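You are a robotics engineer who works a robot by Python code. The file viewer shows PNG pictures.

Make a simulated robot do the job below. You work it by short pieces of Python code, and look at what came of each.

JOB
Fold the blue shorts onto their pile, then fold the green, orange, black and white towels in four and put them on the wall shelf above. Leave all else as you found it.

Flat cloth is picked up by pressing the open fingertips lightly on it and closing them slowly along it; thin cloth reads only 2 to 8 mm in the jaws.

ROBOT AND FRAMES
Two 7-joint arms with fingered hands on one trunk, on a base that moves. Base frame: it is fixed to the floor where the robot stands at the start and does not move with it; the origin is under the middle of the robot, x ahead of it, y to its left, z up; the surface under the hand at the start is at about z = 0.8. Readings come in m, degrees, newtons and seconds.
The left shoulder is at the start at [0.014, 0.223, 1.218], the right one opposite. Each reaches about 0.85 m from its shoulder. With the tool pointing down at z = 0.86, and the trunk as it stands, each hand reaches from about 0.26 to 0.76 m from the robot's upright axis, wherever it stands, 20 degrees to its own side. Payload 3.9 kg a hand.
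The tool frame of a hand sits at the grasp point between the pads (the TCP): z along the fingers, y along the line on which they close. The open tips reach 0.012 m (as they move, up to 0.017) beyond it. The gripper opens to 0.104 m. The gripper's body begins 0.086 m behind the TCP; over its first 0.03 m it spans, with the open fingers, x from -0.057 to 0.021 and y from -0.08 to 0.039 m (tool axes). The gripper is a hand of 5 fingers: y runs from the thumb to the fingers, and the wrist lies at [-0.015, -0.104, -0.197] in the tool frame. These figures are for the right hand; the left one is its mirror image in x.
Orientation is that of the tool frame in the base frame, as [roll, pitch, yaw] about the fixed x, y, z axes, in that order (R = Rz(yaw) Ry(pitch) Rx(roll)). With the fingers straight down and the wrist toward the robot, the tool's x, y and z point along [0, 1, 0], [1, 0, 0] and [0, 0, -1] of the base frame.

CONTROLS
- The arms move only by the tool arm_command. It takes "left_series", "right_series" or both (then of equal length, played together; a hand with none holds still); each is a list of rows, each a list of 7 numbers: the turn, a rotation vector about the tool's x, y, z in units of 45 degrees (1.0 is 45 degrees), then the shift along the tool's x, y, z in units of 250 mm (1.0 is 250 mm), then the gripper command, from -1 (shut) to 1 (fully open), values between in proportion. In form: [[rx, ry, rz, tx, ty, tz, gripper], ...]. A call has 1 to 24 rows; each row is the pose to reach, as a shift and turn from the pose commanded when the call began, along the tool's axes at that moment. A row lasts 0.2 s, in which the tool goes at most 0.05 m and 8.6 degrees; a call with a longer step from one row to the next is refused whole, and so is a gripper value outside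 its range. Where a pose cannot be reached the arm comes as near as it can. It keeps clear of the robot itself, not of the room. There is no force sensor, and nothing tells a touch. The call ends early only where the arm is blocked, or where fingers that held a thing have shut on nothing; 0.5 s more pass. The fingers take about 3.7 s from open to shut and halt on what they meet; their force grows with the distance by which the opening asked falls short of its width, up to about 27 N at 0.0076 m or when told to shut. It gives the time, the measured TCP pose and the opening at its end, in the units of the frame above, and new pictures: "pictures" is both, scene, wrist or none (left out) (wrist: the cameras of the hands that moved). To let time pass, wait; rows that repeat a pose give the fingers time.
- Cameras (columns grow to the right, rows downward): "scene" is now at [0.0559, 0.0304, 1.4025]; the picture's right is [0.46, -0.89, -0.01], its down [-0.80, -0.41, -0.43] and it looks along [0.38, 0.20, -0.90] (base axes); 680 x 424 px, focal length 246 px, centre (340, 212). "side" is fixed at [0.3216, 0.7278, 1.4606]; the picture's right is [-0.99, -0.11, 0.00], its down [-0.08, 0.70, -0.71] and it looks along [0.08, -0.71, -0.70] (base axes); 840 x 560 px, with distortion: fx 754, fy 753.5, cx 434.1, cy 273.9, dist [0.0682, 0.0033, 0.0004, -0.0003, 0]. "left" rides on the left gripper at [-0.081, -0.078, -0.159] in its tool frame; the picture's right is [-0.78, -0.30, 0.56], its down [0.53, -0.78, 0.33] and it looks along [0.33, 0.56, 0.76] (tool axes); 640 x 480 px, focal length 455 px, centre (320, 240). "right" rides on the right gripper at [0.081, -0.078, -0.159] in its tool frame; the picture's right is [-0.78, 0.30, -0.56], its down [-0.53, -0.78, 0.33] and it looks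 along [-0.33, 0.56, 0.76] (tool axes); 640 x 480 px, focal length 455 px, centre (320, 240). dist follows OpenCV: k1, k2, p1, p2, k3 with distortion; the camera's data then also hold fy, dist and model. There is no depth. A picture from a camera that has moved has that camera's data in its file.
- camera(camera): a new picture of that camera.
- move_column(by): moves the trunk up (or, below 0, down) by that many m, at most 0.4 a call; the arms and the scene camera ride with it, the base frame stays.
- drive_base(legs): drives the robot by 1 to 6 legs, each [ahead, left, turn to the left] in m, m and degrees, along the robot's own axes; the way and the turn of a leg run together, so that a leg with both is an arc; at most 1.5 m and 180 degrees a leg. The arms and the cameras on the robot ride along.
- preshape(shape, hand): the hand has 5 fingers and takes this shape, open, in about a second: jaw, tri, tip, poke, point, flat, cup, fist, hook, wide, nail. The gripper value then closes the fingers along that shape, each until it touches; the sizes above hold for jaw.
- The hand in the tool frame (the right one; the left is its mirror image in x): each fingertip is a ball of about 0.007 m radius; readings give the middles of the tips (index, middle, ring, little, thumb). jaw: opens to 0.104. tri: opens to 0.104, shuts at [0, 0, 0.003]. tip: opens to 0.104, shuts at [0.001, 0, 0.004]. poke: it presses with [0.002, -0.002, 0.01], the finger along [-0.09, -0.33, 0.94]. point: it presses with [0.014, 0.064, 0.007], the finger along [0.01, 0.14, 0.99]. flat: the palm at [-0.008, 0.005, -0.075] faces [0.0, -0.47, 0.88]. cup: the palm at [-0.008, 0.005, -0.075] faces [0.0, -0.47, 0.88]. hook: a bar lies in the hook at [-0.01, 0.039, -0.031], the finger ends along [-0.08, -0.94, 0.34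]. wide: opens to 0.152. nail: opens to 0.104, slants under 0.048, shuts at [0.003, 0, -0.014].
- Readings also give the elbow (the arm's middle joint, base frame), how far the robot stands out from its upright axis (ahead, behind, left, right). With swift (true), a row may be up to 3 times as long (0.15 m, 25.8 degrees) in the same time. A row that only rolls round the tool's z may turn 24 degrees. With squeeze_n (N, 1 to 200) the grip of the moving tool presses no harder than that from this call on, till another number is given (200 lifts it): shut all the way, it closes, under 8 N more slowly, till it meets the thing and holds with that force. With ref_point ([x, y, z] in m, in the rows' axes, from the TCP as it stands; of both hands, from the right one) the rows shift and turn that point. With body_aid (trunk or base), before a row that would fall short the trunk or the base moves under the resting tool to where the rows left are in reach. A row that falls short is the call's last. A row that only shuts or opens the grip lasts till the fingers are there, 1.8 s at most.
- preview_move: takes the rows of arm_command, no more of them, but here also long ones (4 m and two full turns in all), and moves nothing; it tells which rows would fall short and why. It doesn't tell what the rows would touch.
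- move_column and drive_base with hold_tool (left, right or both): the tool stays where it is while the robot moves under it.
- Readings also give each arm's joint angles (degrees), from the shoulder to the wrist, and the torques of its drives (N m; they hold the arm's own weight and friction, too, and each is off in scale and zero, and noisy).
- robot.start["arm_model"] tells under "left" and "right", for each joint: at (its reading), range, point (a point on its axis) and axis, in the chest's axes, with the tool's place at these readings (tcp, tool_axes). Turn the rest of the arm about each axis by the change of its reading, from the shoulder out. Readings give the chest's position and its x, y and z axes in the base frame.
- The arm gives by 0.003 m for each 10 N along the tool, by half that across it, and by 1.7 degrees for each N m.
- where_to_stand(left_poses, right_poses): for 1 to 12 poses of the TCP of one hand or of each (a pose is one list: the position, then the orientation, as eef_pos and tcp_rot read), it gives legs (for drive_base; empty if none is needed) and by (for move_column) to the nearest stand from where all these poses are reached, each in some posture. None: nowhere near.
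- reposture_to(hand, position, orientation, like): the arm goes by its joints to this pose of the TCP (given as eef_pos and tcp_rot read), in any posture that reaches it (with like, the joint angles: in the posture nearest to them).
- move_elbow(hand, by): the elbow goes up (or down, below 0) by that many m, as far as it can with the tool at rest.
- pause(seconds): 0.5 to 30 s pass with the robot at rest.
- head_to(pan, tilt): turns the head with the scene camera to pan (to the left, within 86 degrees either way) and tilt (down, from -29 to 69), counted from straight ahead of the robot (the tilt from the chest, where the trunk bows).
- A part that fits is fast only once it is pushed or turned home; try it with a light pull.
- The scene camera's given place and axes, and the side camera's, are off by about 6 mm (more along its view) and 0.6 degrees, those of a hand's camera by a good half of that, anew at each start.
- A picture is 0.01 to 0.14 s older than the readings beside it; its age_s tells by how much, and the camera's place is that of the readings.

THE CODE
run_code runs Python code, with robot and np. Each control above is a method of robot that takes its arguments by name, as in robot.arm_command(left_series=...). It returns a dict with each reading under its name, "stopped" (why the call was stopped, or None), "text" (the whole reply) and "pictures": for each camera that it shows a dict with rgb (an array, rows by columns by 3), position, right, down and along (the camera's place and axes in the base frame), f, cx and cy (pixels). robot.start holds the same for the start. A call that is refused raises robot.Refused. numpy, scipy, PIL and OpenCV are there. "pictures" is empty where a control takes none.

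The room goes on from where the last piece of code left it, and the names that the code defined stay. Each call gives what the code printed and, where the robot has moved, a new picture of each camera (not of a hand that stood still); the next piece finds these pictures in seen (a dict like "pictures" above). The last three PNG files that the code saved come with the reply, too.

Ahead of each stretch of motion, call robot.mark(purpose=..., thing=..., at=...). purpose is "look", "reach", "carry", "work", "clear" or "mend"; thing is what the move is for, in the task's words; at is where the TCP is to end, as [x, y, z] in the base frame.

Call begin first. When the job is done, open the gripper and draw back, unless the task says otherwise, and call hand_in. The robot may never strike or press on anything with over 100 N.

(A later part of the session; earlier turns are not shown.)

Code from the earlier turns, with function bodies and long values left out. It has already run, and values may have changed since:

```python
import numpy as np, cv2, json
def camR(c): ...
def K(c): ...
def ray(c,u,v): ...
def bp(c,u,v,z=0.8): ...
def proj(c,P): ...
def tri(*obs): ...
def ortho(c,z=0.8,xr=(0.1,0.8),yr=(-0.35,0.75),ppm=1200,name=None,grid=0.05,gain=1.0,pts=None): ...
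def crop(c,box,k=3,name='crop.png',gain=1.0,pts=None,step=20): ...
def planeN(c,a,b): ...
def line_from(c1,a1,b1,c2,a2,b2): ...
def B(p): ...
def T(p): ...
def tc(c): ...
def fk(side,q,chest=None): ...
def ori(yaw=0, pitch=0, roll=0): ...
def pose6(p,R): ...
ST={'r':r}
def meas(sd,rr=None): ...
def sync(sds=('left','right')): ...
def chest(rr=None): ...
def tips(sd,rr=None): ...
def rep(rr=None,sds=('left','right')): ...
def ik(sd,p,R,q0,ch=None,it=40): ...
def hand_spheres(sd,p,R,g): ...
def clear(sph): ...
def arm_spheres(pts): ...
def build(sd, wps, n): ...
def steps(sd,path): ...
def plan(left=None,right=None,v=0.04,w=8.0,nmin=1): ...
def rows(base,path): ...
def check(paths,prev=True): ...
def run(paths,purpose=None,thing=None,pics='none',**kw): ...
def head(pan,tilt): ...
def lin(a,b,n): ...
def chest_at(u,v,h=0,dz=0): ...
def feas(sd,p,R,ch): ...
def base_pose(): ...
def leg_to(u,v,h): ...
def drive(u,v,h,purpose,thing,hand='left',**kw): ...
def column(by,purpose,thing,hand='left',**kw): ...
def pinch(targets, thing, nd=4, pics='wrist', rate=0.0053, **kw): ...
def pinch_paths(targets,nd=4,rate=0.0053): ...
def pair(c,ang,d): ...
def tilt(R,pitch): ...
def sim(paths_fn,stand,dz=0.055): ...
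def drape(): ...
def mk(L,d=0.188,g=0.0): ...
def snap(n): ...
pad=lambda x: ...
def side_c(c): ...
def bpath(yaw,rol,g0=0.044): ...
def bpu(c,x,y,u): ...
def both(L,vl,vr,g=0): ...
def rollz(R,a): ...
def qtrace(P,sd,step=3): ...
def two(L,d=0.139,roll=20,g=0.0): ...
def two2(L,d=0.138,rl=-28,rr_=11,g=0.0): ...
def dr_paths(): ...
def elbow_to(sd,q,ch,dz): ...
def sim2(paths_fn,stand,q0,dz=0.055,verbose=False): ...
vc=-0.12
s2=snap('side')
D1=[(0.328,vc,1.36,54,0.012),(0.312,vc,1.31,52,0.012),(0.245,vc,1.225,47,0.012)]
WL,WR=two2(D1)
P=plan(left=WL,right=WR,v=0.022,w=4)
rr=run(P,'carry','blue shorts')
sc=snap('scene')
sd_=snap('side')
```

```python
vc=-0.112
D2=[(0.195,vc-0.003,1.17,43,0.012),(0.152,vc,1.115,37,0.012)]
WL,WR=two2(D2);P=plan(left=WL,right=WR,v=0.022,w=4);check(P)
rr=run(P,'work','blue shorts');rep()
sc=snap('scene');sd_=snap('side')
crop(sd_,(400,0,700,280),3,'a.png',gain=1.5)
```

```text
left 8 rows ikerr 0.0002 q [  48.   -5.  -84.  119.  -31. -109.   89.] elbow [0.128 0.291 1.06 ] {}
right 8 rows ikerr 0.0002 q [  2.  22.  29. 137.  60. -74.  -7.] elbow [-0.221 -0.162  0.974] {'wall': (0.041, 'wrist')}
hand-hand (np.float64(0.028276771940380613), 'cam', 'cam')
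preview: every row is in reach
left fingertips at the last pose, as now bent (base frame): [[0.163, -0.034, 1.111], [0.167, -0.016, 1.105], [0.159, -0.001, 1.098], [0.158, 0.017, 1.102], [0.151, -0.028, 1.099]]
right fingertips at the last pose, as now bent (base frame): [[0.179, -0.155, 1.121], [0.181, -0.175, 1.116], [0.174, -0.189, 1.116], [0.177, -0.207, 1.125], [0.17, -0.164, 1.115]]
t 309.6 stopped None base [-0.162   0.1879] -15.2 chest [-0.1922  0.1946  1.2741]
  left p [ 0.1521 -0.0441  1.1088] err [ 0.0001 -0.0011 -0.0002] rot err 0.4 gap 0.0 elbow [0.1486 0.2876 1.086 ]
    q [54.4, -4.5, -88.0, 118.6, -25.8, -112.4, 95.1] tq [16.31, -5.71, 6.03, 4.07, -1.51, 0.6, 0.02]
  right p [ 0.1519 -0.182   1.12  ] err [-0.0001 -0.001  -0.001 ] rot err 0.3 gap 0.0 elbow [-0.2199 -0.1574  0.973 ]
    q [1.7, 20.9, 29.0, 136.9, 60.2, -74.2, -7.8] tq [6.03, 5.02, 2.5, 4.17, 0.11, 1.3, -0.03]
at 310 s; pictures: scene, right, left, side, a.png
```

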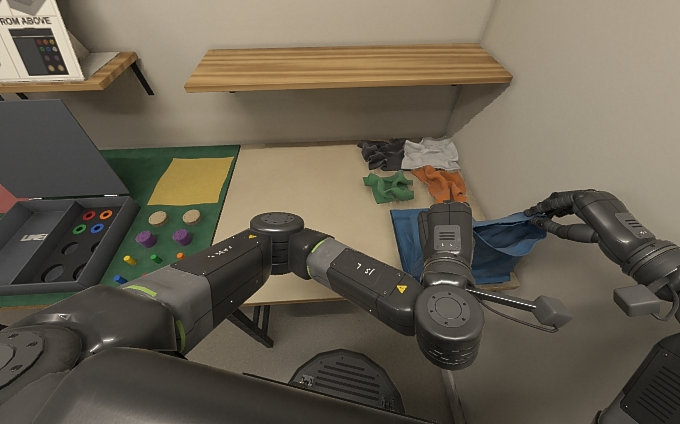

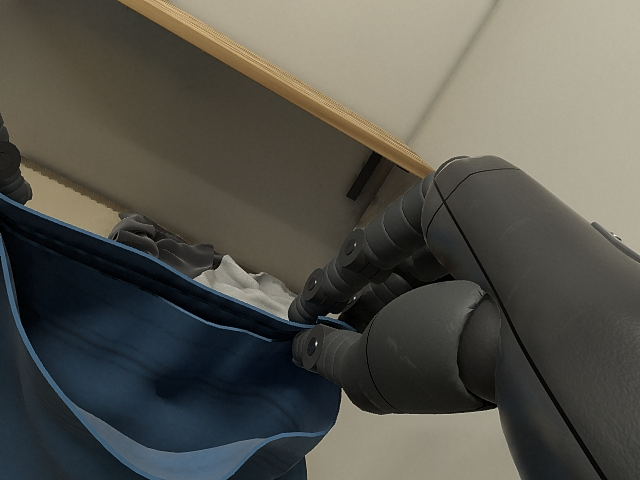

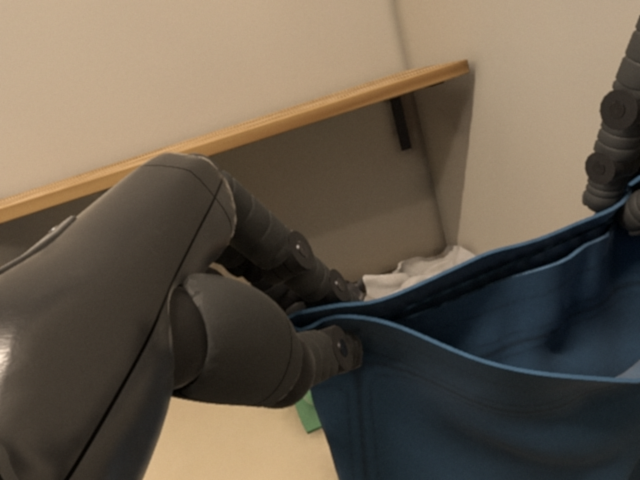

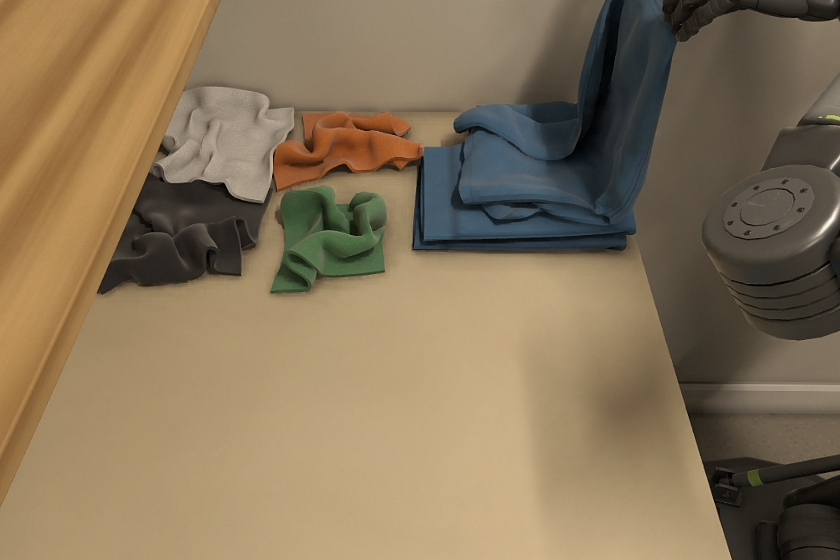

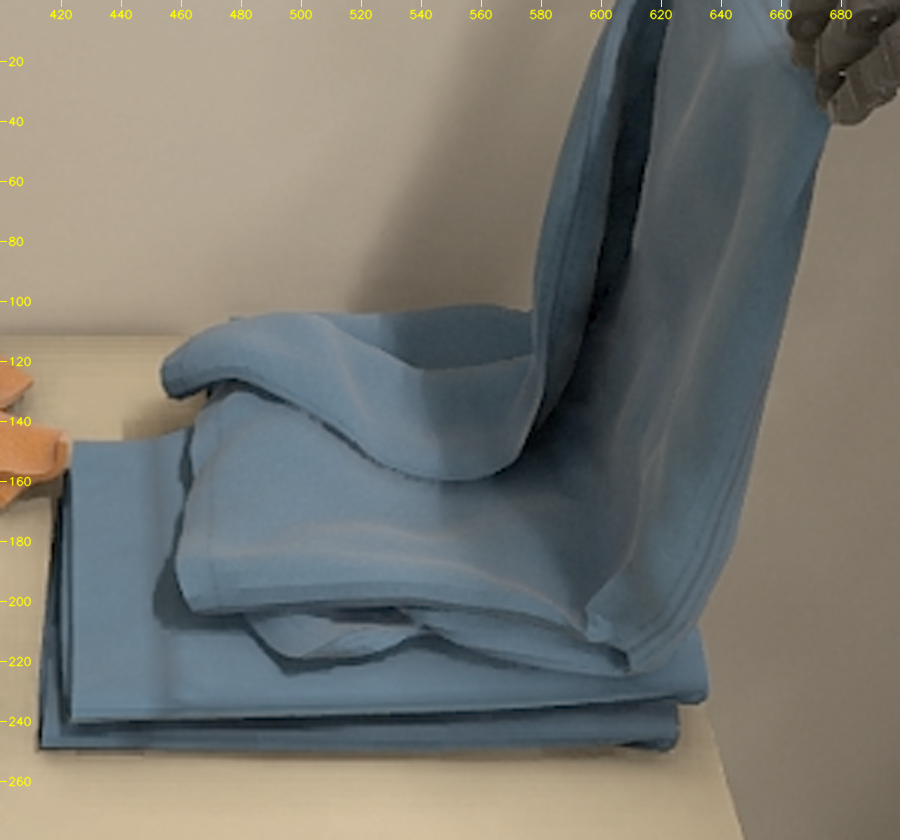

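```python
def two3(L,d=0.138,rl=-28,rr_=11,g=0.0):
    # (u, v of right hand, z, pitch, dz, yaw)
    WL=[];WR=[]
    for u,v,z,pit,dz,yaw in L:
        h=np.sqrt(d*d-dz*dz);e=np.array([-np.sin(np.radians(yaw)),np.cos(np.radians(yaw)),0])*h
        pr=np.array([u-e[0]/2,v,z+dz/2]);pl=pr+e-[0,0,dz]
        WL.append((pl,ori(yaw,pit,rl),g));WR.append((pr,ori(yaw,pit,rr_),g))
    return WL,WR
UP=[(0.215,-0.21,1.2,45,0.002,-6),(0.285,-0.245,1.29,50,-0.012,-12),(0.315,-0.25,1.345,52,-0.014,-13)]
WL,WR=two3(UP);P=plan(left=WL,right=WR,v=0.025,w=4);check(P)
for r_ in P['right'][-1:]:print([(n,round(c[1]-rad,3)) for c,rad,n in hand_spheres('right',*r_)])
```

```text
left 17 rows ikerr 0.0003 q [ 84.   2. -66.  94.   2. -71.  82.] elbow [0.217 0.304 1.252] {}
right 17 rows ikerr 0.0003 q [ 48.  24.   9. 113.  37. -73.   5.] elbow [-0.025 -0.226  1.09 ] {'wall': (0.028, 'wrist')}
hand-hand (np.float64(0.0281350945784503), 'cam', 'cam')
preview: every row is in reach
left fingertips at the last pose, as now bent (base frame): [[0.346, -0.087, 1.356], [0.355, -0.071, 1.351], [0.353, -0.055, 1.343], [0.354, -0.036, 1.347], [0.339, -0.079, 1.341]]
right fingertips at the last pose, as now bent (base frame): [[0.334, -0.208, 1.34], [0.333, -0.228, 1.336], [0.324, -0.24, 1.333], [0.32, -0.258, 1.342], [0.325, -0.215, 1.331]]
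[('wrist', np.float64(-0.315)), ('cam', np.float64(-0.193)), ('palm', np.float64(-0.304)), ('knuckle', np.float64(-0.309)), ('f', np.float64(-0.31)), ('f', np.float64(-0.266)), ('th', np.float64(-0.265))]
at 310 s; pictures: scene, side
```

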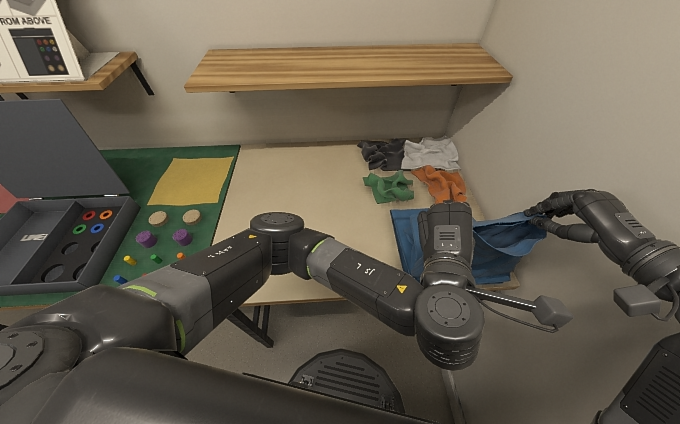

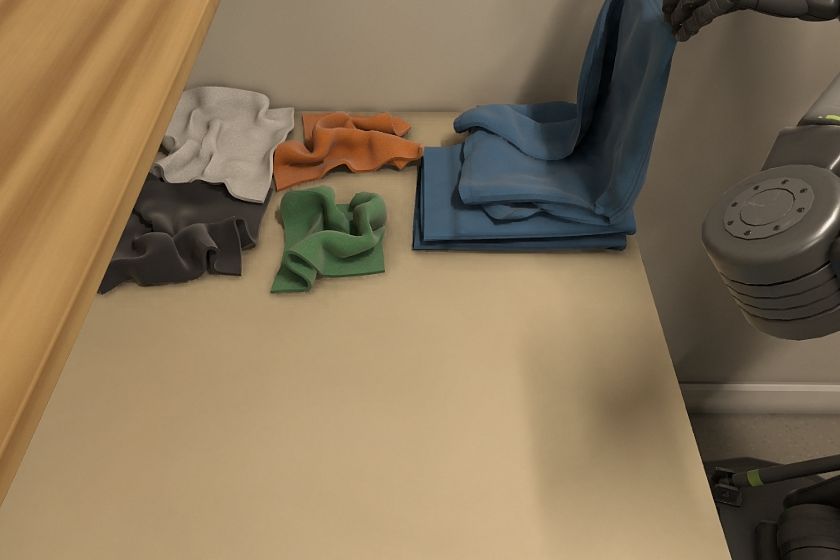

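```python
UP=[(0.215,-0.21,1.2,45,0.002,-6),(0.28,-0.24,1.28,50,-0.012,-12),(0.305,-0.246,1.325,52,-0.014,-13)]
WL,WR=two3(UP);P=plan(left=WL,right=WR,v=0.025,w=4)
rr=run(P,'mend','blue shorts');rep()
sc=snap('scene');sd_=snap('side')
crop(sd_,(400,0,700,280),3,'a.png',gain=1.7);crop(sc,(380,60,620,320),4,'b.png',gain=1.5)
```

```text
t 313.6 stopped None base [-0.162   0.1879] -15.2 chest [-0.19    0.1941  1.2751]
  left p [ 0.322  -0.1149  1.3307] err [ 0.0016 -0.0026 -0.0013] rot err 0.2 gap 0.0 elbow [0.22   0.3125 1.251 ]
    q [84.5, 2.7, -70.2, 96.8, 0.2, -73.1, 86.8] tq [23.77, 0.72, 8.23, 1.17, -2.14, 0.46, 0.05]
  right p [ 0.2908 -0.2474  1.3168] err [ 0.0013 -0.0014 -0.0012] rot err 0.1 gap 0.0 elbow [-0.0387 -0.218   1.071 ]
    q [43.0, 24.0, 11.2, 117.1, 37.3, -72.4, 4.8] tq [12.25, 4.29, 3.17, 3.03, -0.42, 1.4, -0.14]
at 314 s; pictures: scene, right, left, side, a.png, b.png
```

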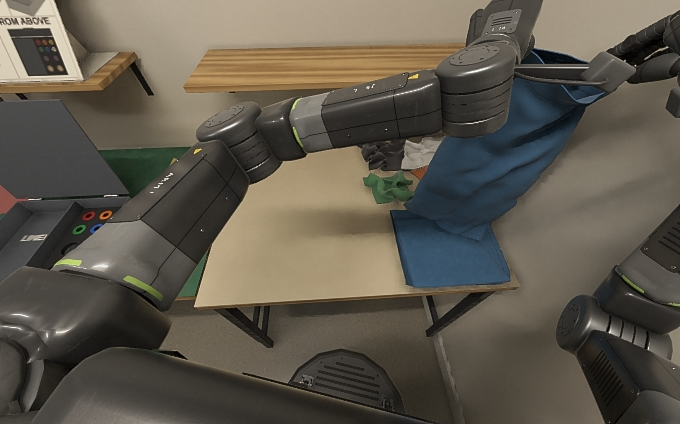

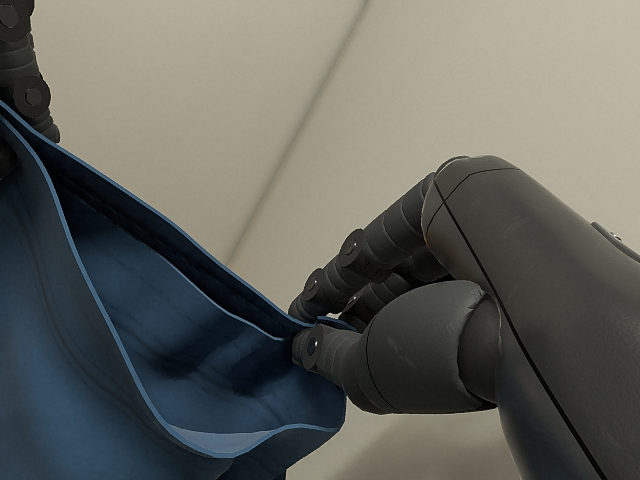

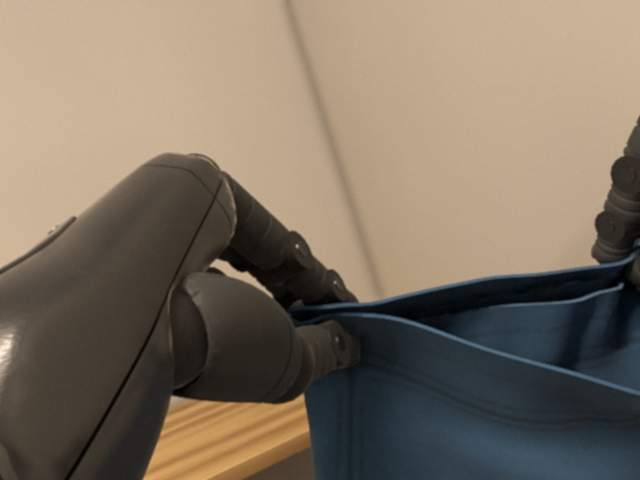

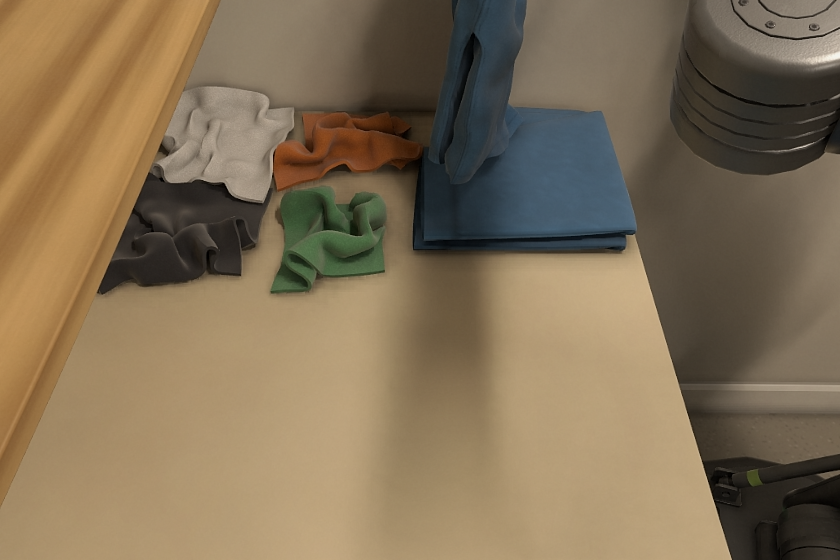

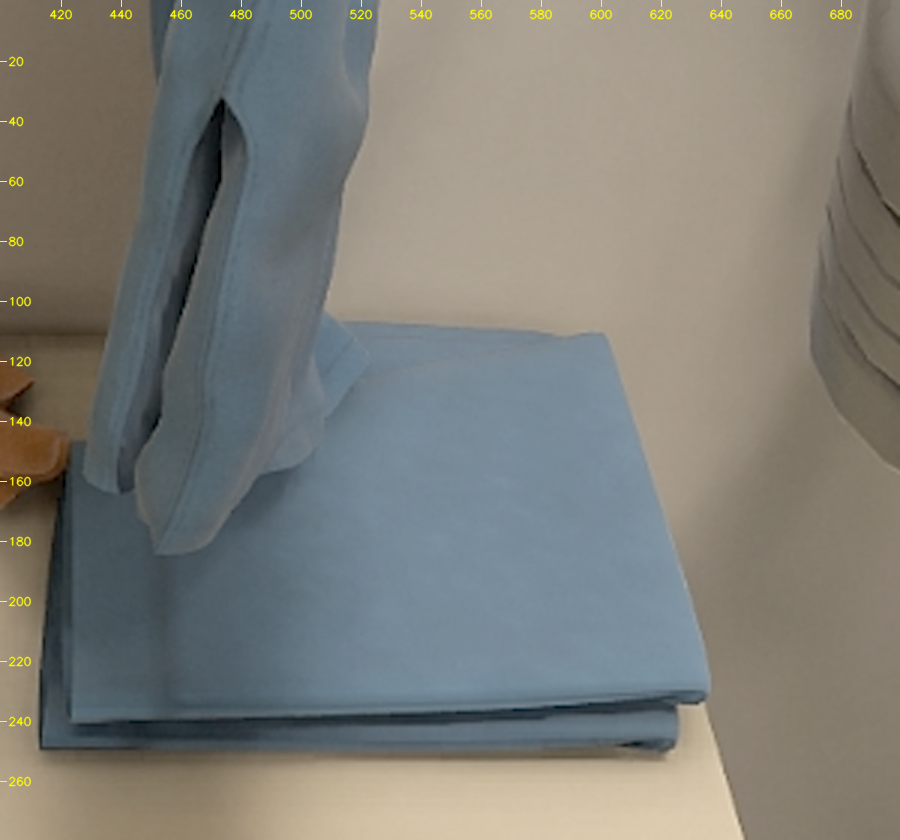

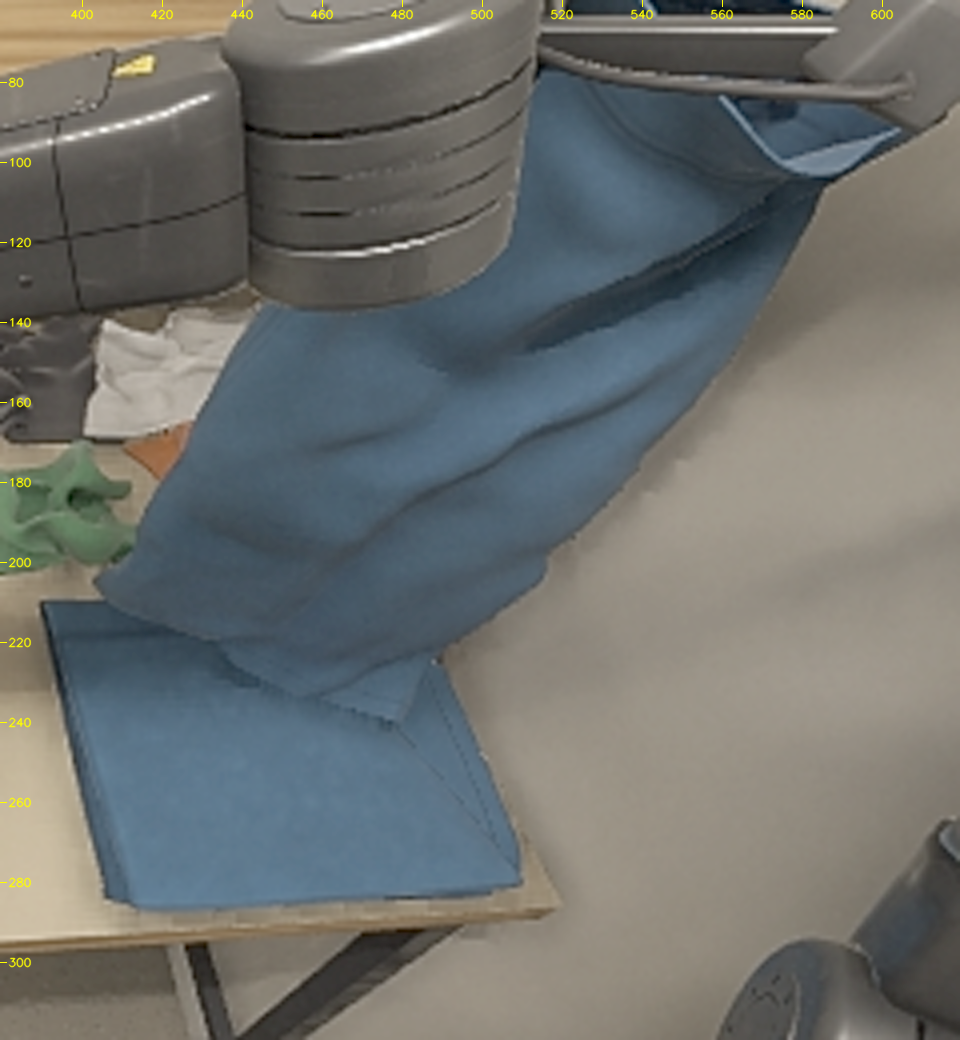

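```python
print('corner',tri((sc,479,240),(sd_,522,120)))
print('hem mid',tri((sc,457,233),(sd_,503,154)))
print('near inner',tri((sc,403,204),(sd_,451,184)))
crop(sc,(400,190,530,260),9,'a.png',gain=2.0,step=10)
crop(sd_,(420,60,560,200),7,'b.png',gain=2.0,step=10)
```

```text
corner (array([ 0.2681, -0.2496,  0.8465]), [0.001, 0.001])
hem mid (array([ 0.3012, -0.198 ,  0.8297]), [0.0045, 0.0045])
near inner (array([ 0.3771, -0.0349,  0.898 ]), [0.001, 0.001])
at 314 s; pictures: a.png, b.png
```

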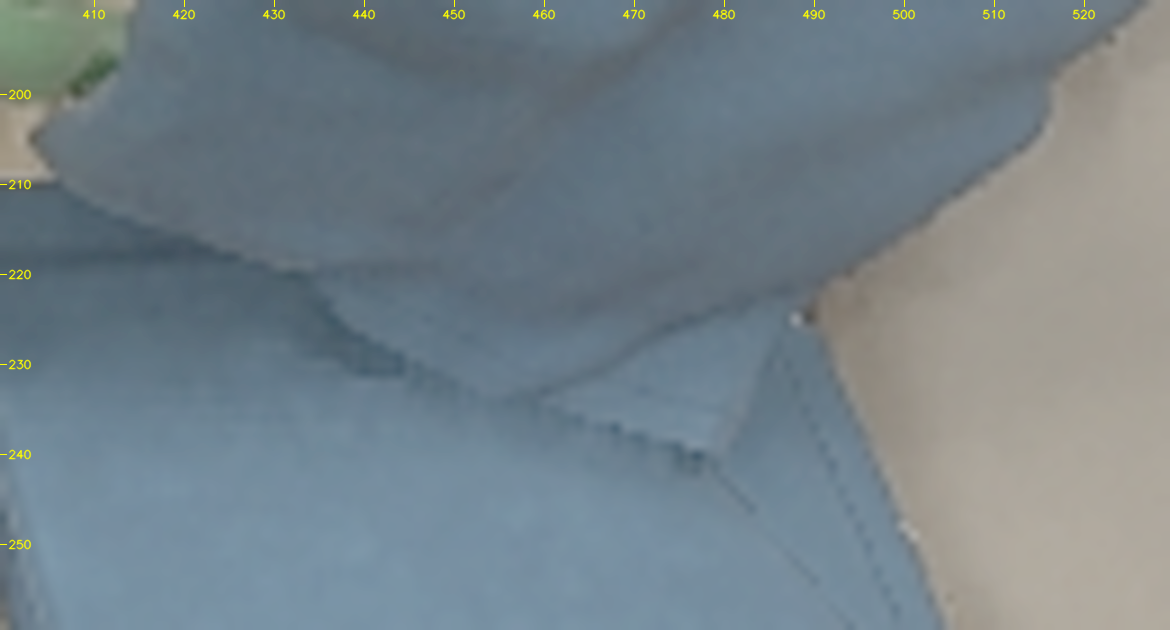

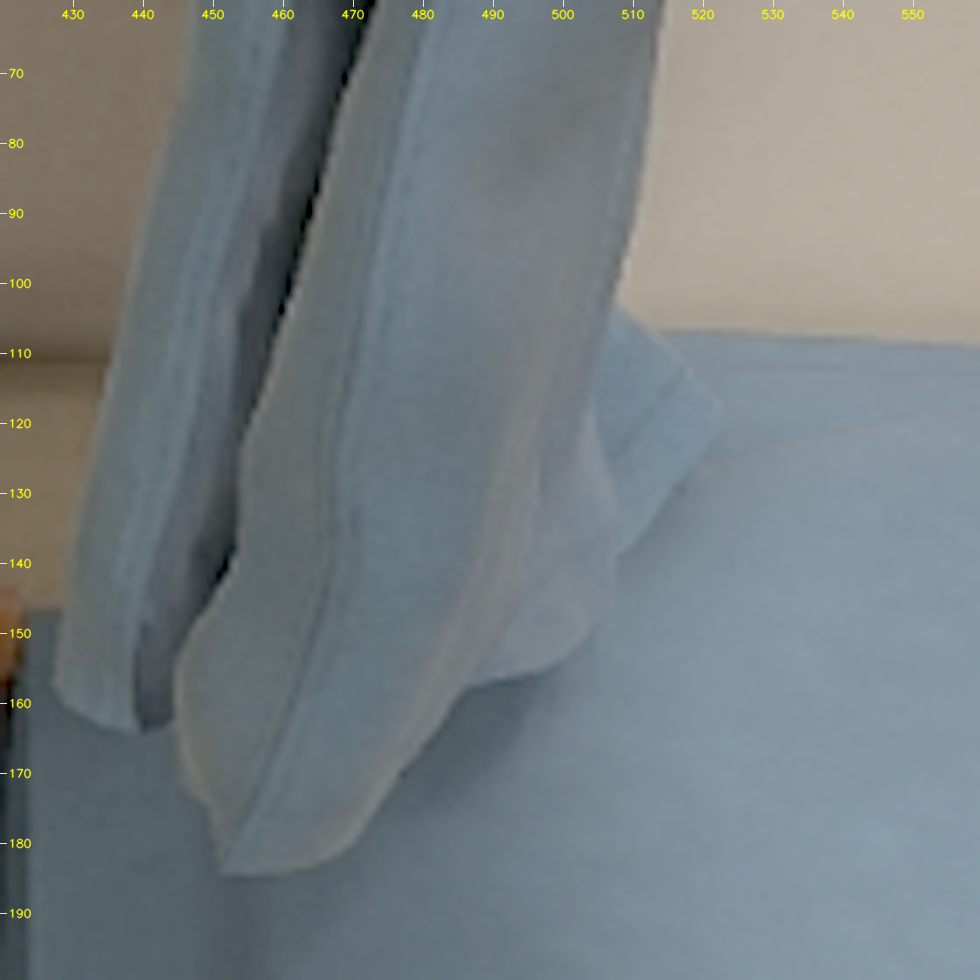

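```python
D3=[(0.345,-0.243,1.34,52,-0.014,-12),(0.335,-0.243,1.305,51,-0.014,-12),(0.26,-0.236,1.21,46,-0.014,-11),(0.17,-0.222,1.115,37,-0.011,-9)]
WL,WR=two3(D3);P=plan(left=WL,right=WR,v=0.024,w=4);check(P)
rr=run(P,'work','blue shorts');rep()
sc=snap('scene');sd_=snap('side')
crop(sd_,(400,0,700,280),3,'a.png',gain=1.7)
```

```text
left 20 rows ikerr 0.0003 q [ 61.  -2. -86. 114. -15. -98.  99.] elbow [0.176 0.295 1.121] {}
right 20 rows ikerr 0.0002 q [ -0.  22.  29. 135.  53. -69.  -5.] elbow [-0.231 -0.161  0.974] {'wall': (0.031, 'wrist')}
hand-hand (np.float64(0.028601002759162636), 'cam', 'cam')
preview: every row is in reach
left fingertips at the last pose, as now bent (base frame): [[0.195, -0.073, 1.122], [0.201, -0.06, 1.117], [0.194, -0.042, 1.109], [0.198, -0.023, 1.113], [0.186, -0.066, 1.112]]
right fingertips at the last pose, as now bent (base frame): [[0.192, -0.196, 1.11], [0.191, -0.216, 1.105], [0.182, -0.229, 1.104], [0.182, -0.247, 1.113], [0.182, -0.203, 1.103]]
t 320.8 stopped None base [-0.162   0.1879] -15.2 chest [-0.1921  0.1945  1.2746]
  left p [ 0.1808 -0.0877  1.1197] err [ 0.     -0.0016 -0.0008] rot err 0.1 gap 0.0 elbow [0.1757 0.2955 1.123 ]
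    q [62.0, -1.9, -86.3, 113.4, -14.5, -97.5, 99.0] tq [17.79, -5.05, 7.39, 3.42, -1.78, -0.06, -0.01]
  right p [ 0.1593 -0.2227  1.1089] err [ 0.0001 -0.0007 -0.0006] rot err 0.2 gap 0.0 elbow [-0.2313 -0.1601  0.975 ]
    q [-0.4, 22.0, 29.0, 134.8, 52.7, -68.5, -4.6] tq [4.69, 6.01, 3.35, 4.48, -0.32, 1.11, -0.1]
at 321 s; pictures: scene, right, left, side, a.png
```

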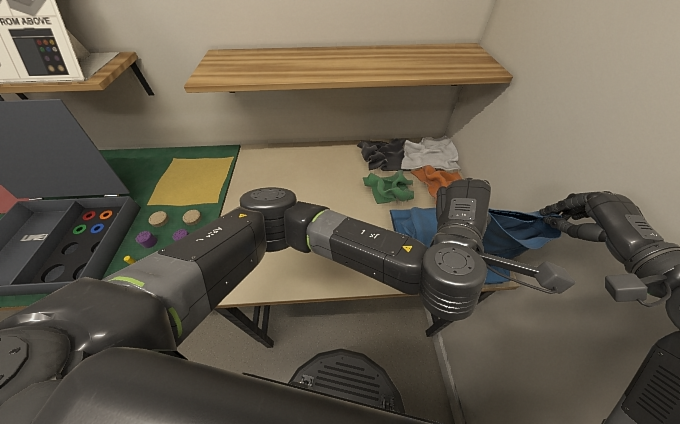

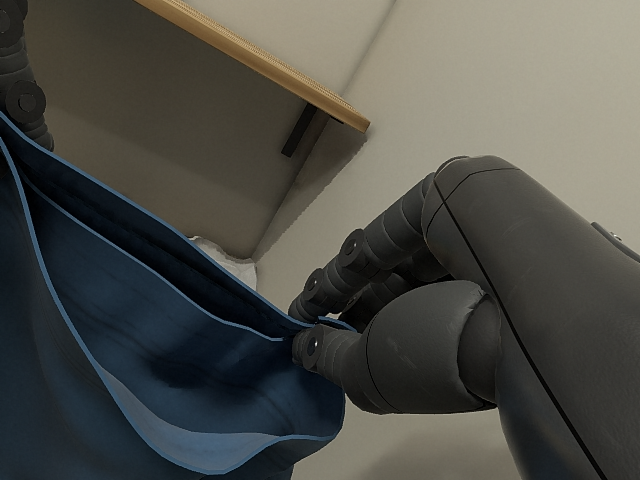

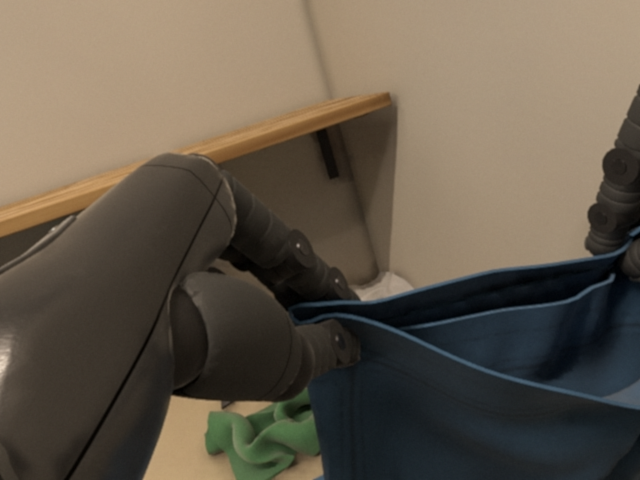

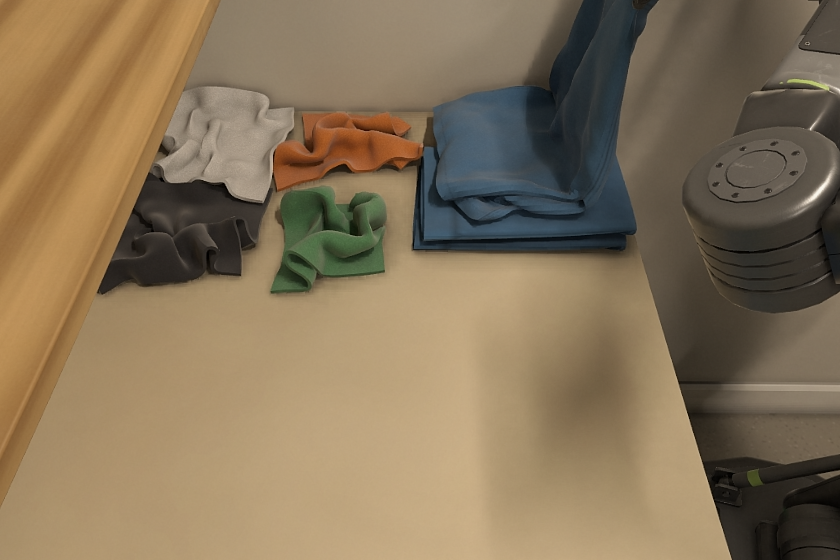

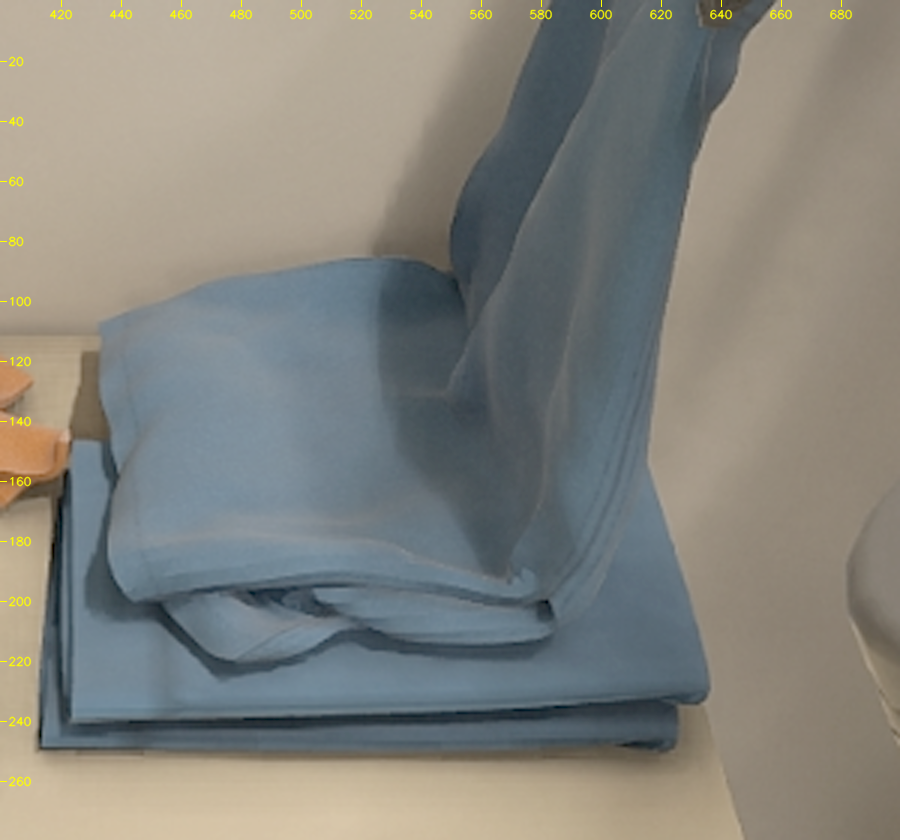

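```python
D4=[(0.142,-0.2,1.122,31,-0.008,-5),(0.128,-0.186,1.11,26,-0.005,-2)]
WL,WR=two3(D4);P=plan(left=WL,right=WR,v=0.012,w=3);check(P)
```

```text
left 7 rows ikerr 0.0003 q [  54.   -7.  -82.  121.  -14. -115.   97.] elbow [0.144 0.274 1.09 ] {}
right 7 rows ikerr 0.0003 q [  1.  29.  28. 139.  59. -82.   3.] elbow [-0.237 -0.2    0.994] {'wall': (0.04, 'wrist')}
hand-hand (np.float64(0.02853071728589547), 'cam', 'cam')
preview: every row is in reach
left fingertips at the last pose, as now bent (base frame): [[0.142, -0.042, 1.113], [0.145, -0.027, 1.107], [0.135, -0.01, 1.101], [0.137, 0.009, 1.104], [0.13, -0.035, 1.105]]
right fingertips at the last pose, as now bent (base frame): [[0.153, -0.164, 1.106], [0.154, -0.183, 1.102], [0.147, -0.197, 1.103], [0.151, -0.215, 1.111], [0.143, -0.172, 1.102]]
at 321 s; pictures: scene, side
```

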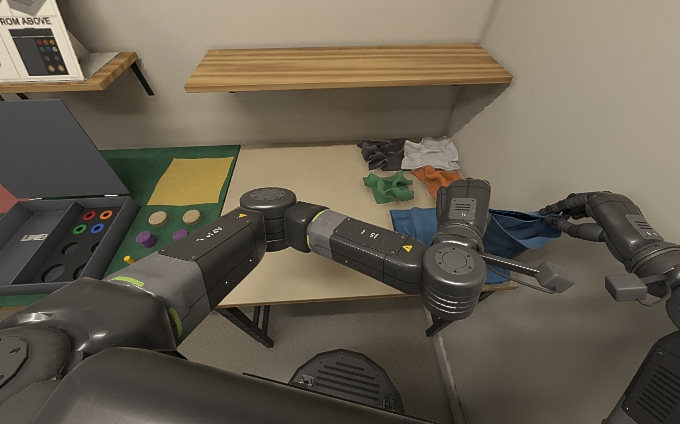

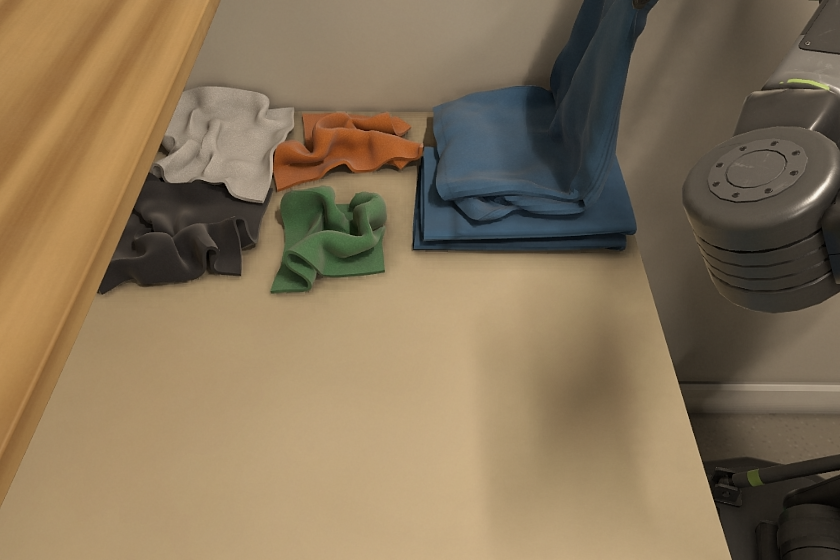

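```python
D4=[(0.145,-0.202,1.125,33,-0.009,-7),(0.125,-0.188,1.112,29,-0.006,-5)]
WL,WR=two3(D4);P=plan(left=WL,right=WR,v=0.012,w=3);check(P)
rr=run(P,'work','blue shorts');rep()
sc=snap('scene');sd_=snap('side')
crop(sd_,(400,0,700,280),3,'a.png',gain=1.7)
```

```text
left 7 rows ikerr 0.0002 q [  57.   -5.  -85.  122.  -14. -112.   98.] elbow [0.155 0.282 1.1  ] {}
right 7 rows ikerr 0.0003 q [ -2.  26.  31. 142.  57. -79.   3.] elbow [-0.248 -0.181  0.985] {'wall': (0.041, 'wrist')}
hand-hand (np.float64(0.02866686276310043), 'cam', 'cam')
preview: every row is in reach
left fingertips at the last pose, as now bent (base frame): [[0.142, -0.044, 1.116], [0.147, -0.03, 1.11], [0.137, -0.012, 1.103], [0.14, 0.007, 1.107], [0.131, -0.037, 1.107]]
right fingertips at the last pose, as now bent (base frame): [[0.147, -0.167, 1.108], [0.147, -0.186, 1.103], [0.139, -0.2, 1.104], [0.142, -0.218, 1.113], [0.137, -0.174, 1.103]]
t 323.2 stopped None base [-0.162   0.1879] -15.2 chest [-0.1923  0.1944  1.275 ]
  left p [ 0.1312 -0.0523  1.1144] err [ 0.0002 -0.0016 -0.0006] rot err 0.2 gap 0.0 elbow [0.158  0.2825 1.104 ]
    q [57.7, -5.0, -85.2, 121.6, -13.0, -112.3, 98.9] tq [16.57, -6.38, 6.32, 3.49, -1.6, 0.09, -0.02]
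  right p [ 0.1187 -0.1892  1.1085] err [-0.0003 -0.0012 -0.0005] rot err 0.3 gap 0.0 elbow [-0.2473 -0.1764  0.984 ]
    q [-2.3, 25.7, 31.3, 141.6, 57.4, -79.5, 1.9] tq [4.07, 5.75, 3.14, 3.42, -0.5, 1.19, -0.2]
at 323 s; pictures: scene, right, left, side, a.png
```

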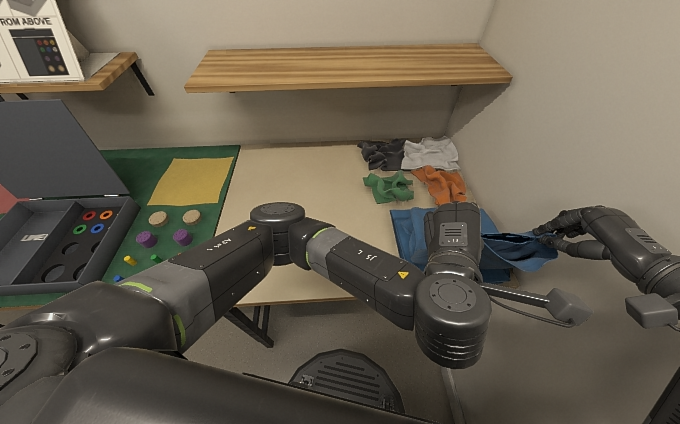

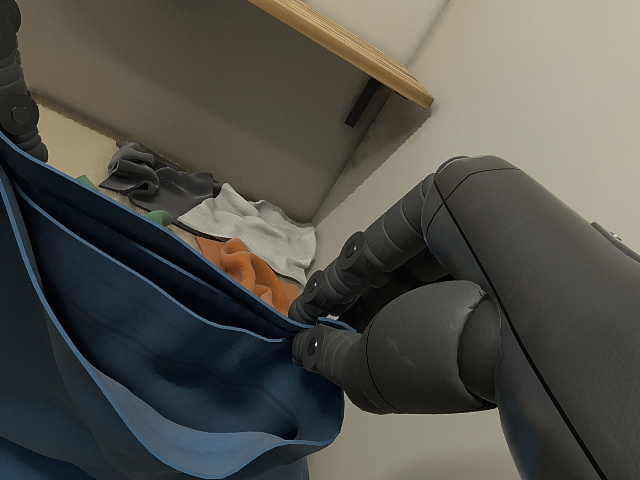

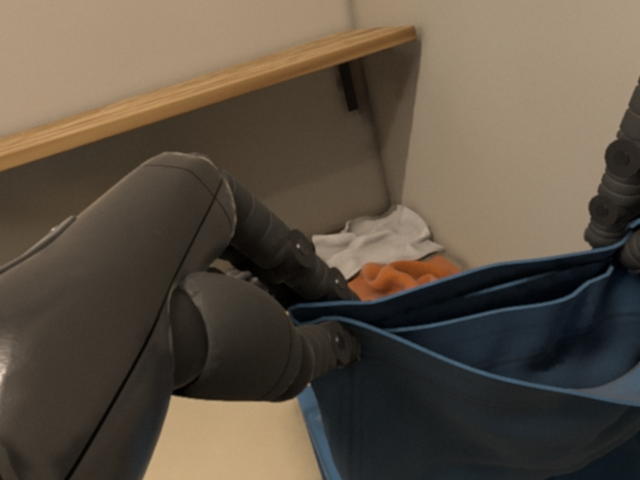

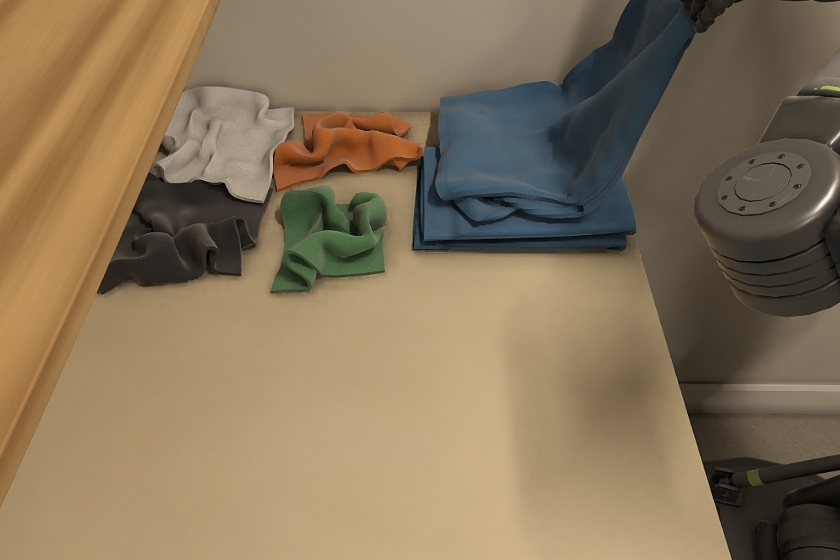

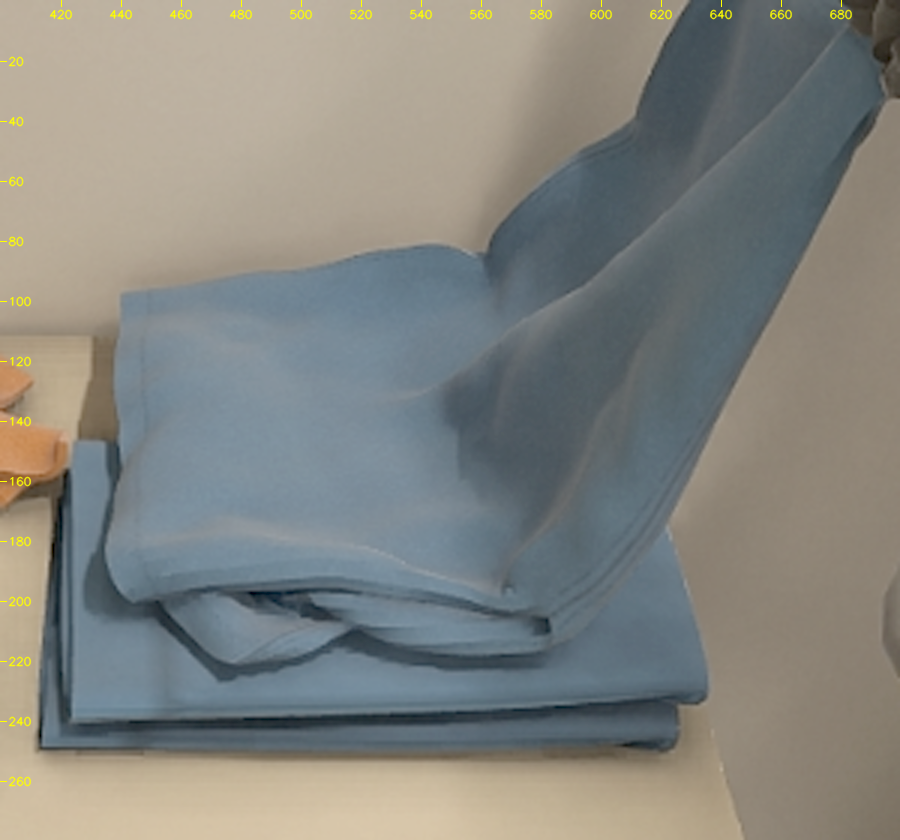

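```python
D5=[(0.145,-0.195,1.068,26,-0.004,-4),(0.215,-0.202,1.015,16,-0.002,-2),(0.30,-0.204,0.958,2,0,0),(0.378,-0.204,0.9,-16,0,0)]
WL,WR=two3(D5);P=plan(left=WL,right=WR,v=0.024,w=4);check(P)
```

```text
left 18 rows ikerr 0.0003 q [ 59.  -1. -66.  52.  40. -57.  79.] elbow [0.171 0.301 1.113] {'pile': (0.068, 'f')}
right 18 rows ikerr 0.0001 q [ 57.  12. -16.  37.  34. -75. -13.] elbow [ 0.041 -0.167  1.118] {'wall': (0.025, 'wrist')}
hand-hand (np.float64(0.028156083782297697), 'cam', 'cam')
preview: every row is in reach
left fingertips at the last pose, as now bent (base frame): [[0.39, -0.03, 0.897], [0.387, -0.016, 0.889], [0.374, 0.001, 0.891], [0.377, 0.02, 0.891], [0.375, -0.024, 0.898]]
right fingertips at the last pose, as now bent (base frame): [[0.404, -0.152, 0.895], [0.402, -0.172, 0.892], [0.398, -0.186, 0.898], [0.408, -0.204, 0.903], [0.394, -0.161, 0.899]]
at 324 s; pictures: scene, side
```

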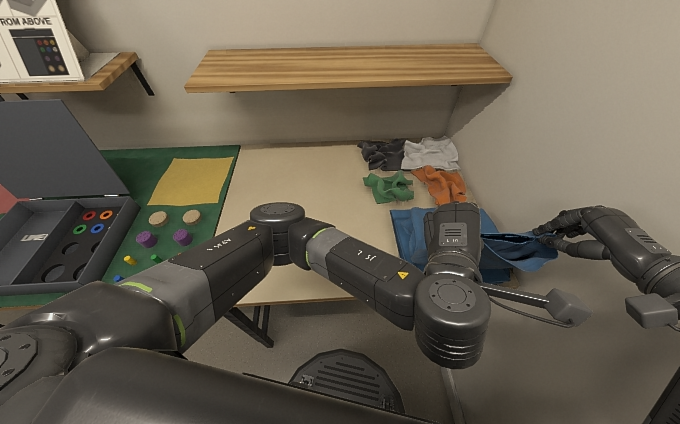

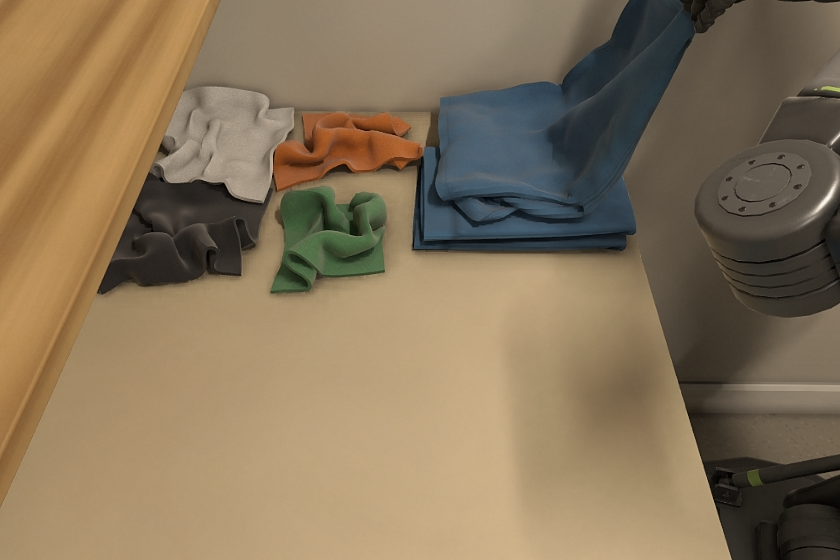

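```python
D5=[(0.145,-0.193,1.068,26,-0.004,-4),(0.215,-0.198,1.015,16,-0.002,-2),(0.30,-0.199,0.958,2,0,0),(0.378,-0.199,0.9,-16,0,0)]
WL,WR=two3(D5);P=plan(left=WL,right=WR,v=0.024,w=4)
rr=run(P,'work','blue shorts');rep()
sc=snap('scene');sd_=snap('side')
crop(sd_,(380,20,680,280),4,'a.png',gain=1.7);crop(sc,(370,170,540,310),6,'b.png',gain=1.7)
```

```text
t 327.6 stopped None base [-0.162   0.1879] -15.2 chest [-0.1887  0.1946  1.2739]
  left p [ 0.3793 -0.0626  0.899 ] err [ 0.0013 -0.0016 -0.001 ] rot err 0.2 gap 0.0 elbow [0.17   0.3073 1.104 ]
    q [57.1, -0.6, -63.5, 54.8, 36.8, -59.0, 78.9] tq [25.0, -2.22, 4.68, 5.13, -0.67, 0.58, 0.04]
  right p [ 0.3801 -0.2006  0.8992] err [ 0.0021 -0.0016 -0.0008] rot err 0.3 gap 0.0 elbow [ 0.0381 -0.1646  1.111 ]
    q [56.0, 12.4, -15.2, 39.8, 34.1, -75.6, -11.8] tq [17.46, 3.05, 2.31, 6.37, -0.27, 0.52, -0.07]
at 328 s; pictures: scene, right, left, side, a.png, b.png
```

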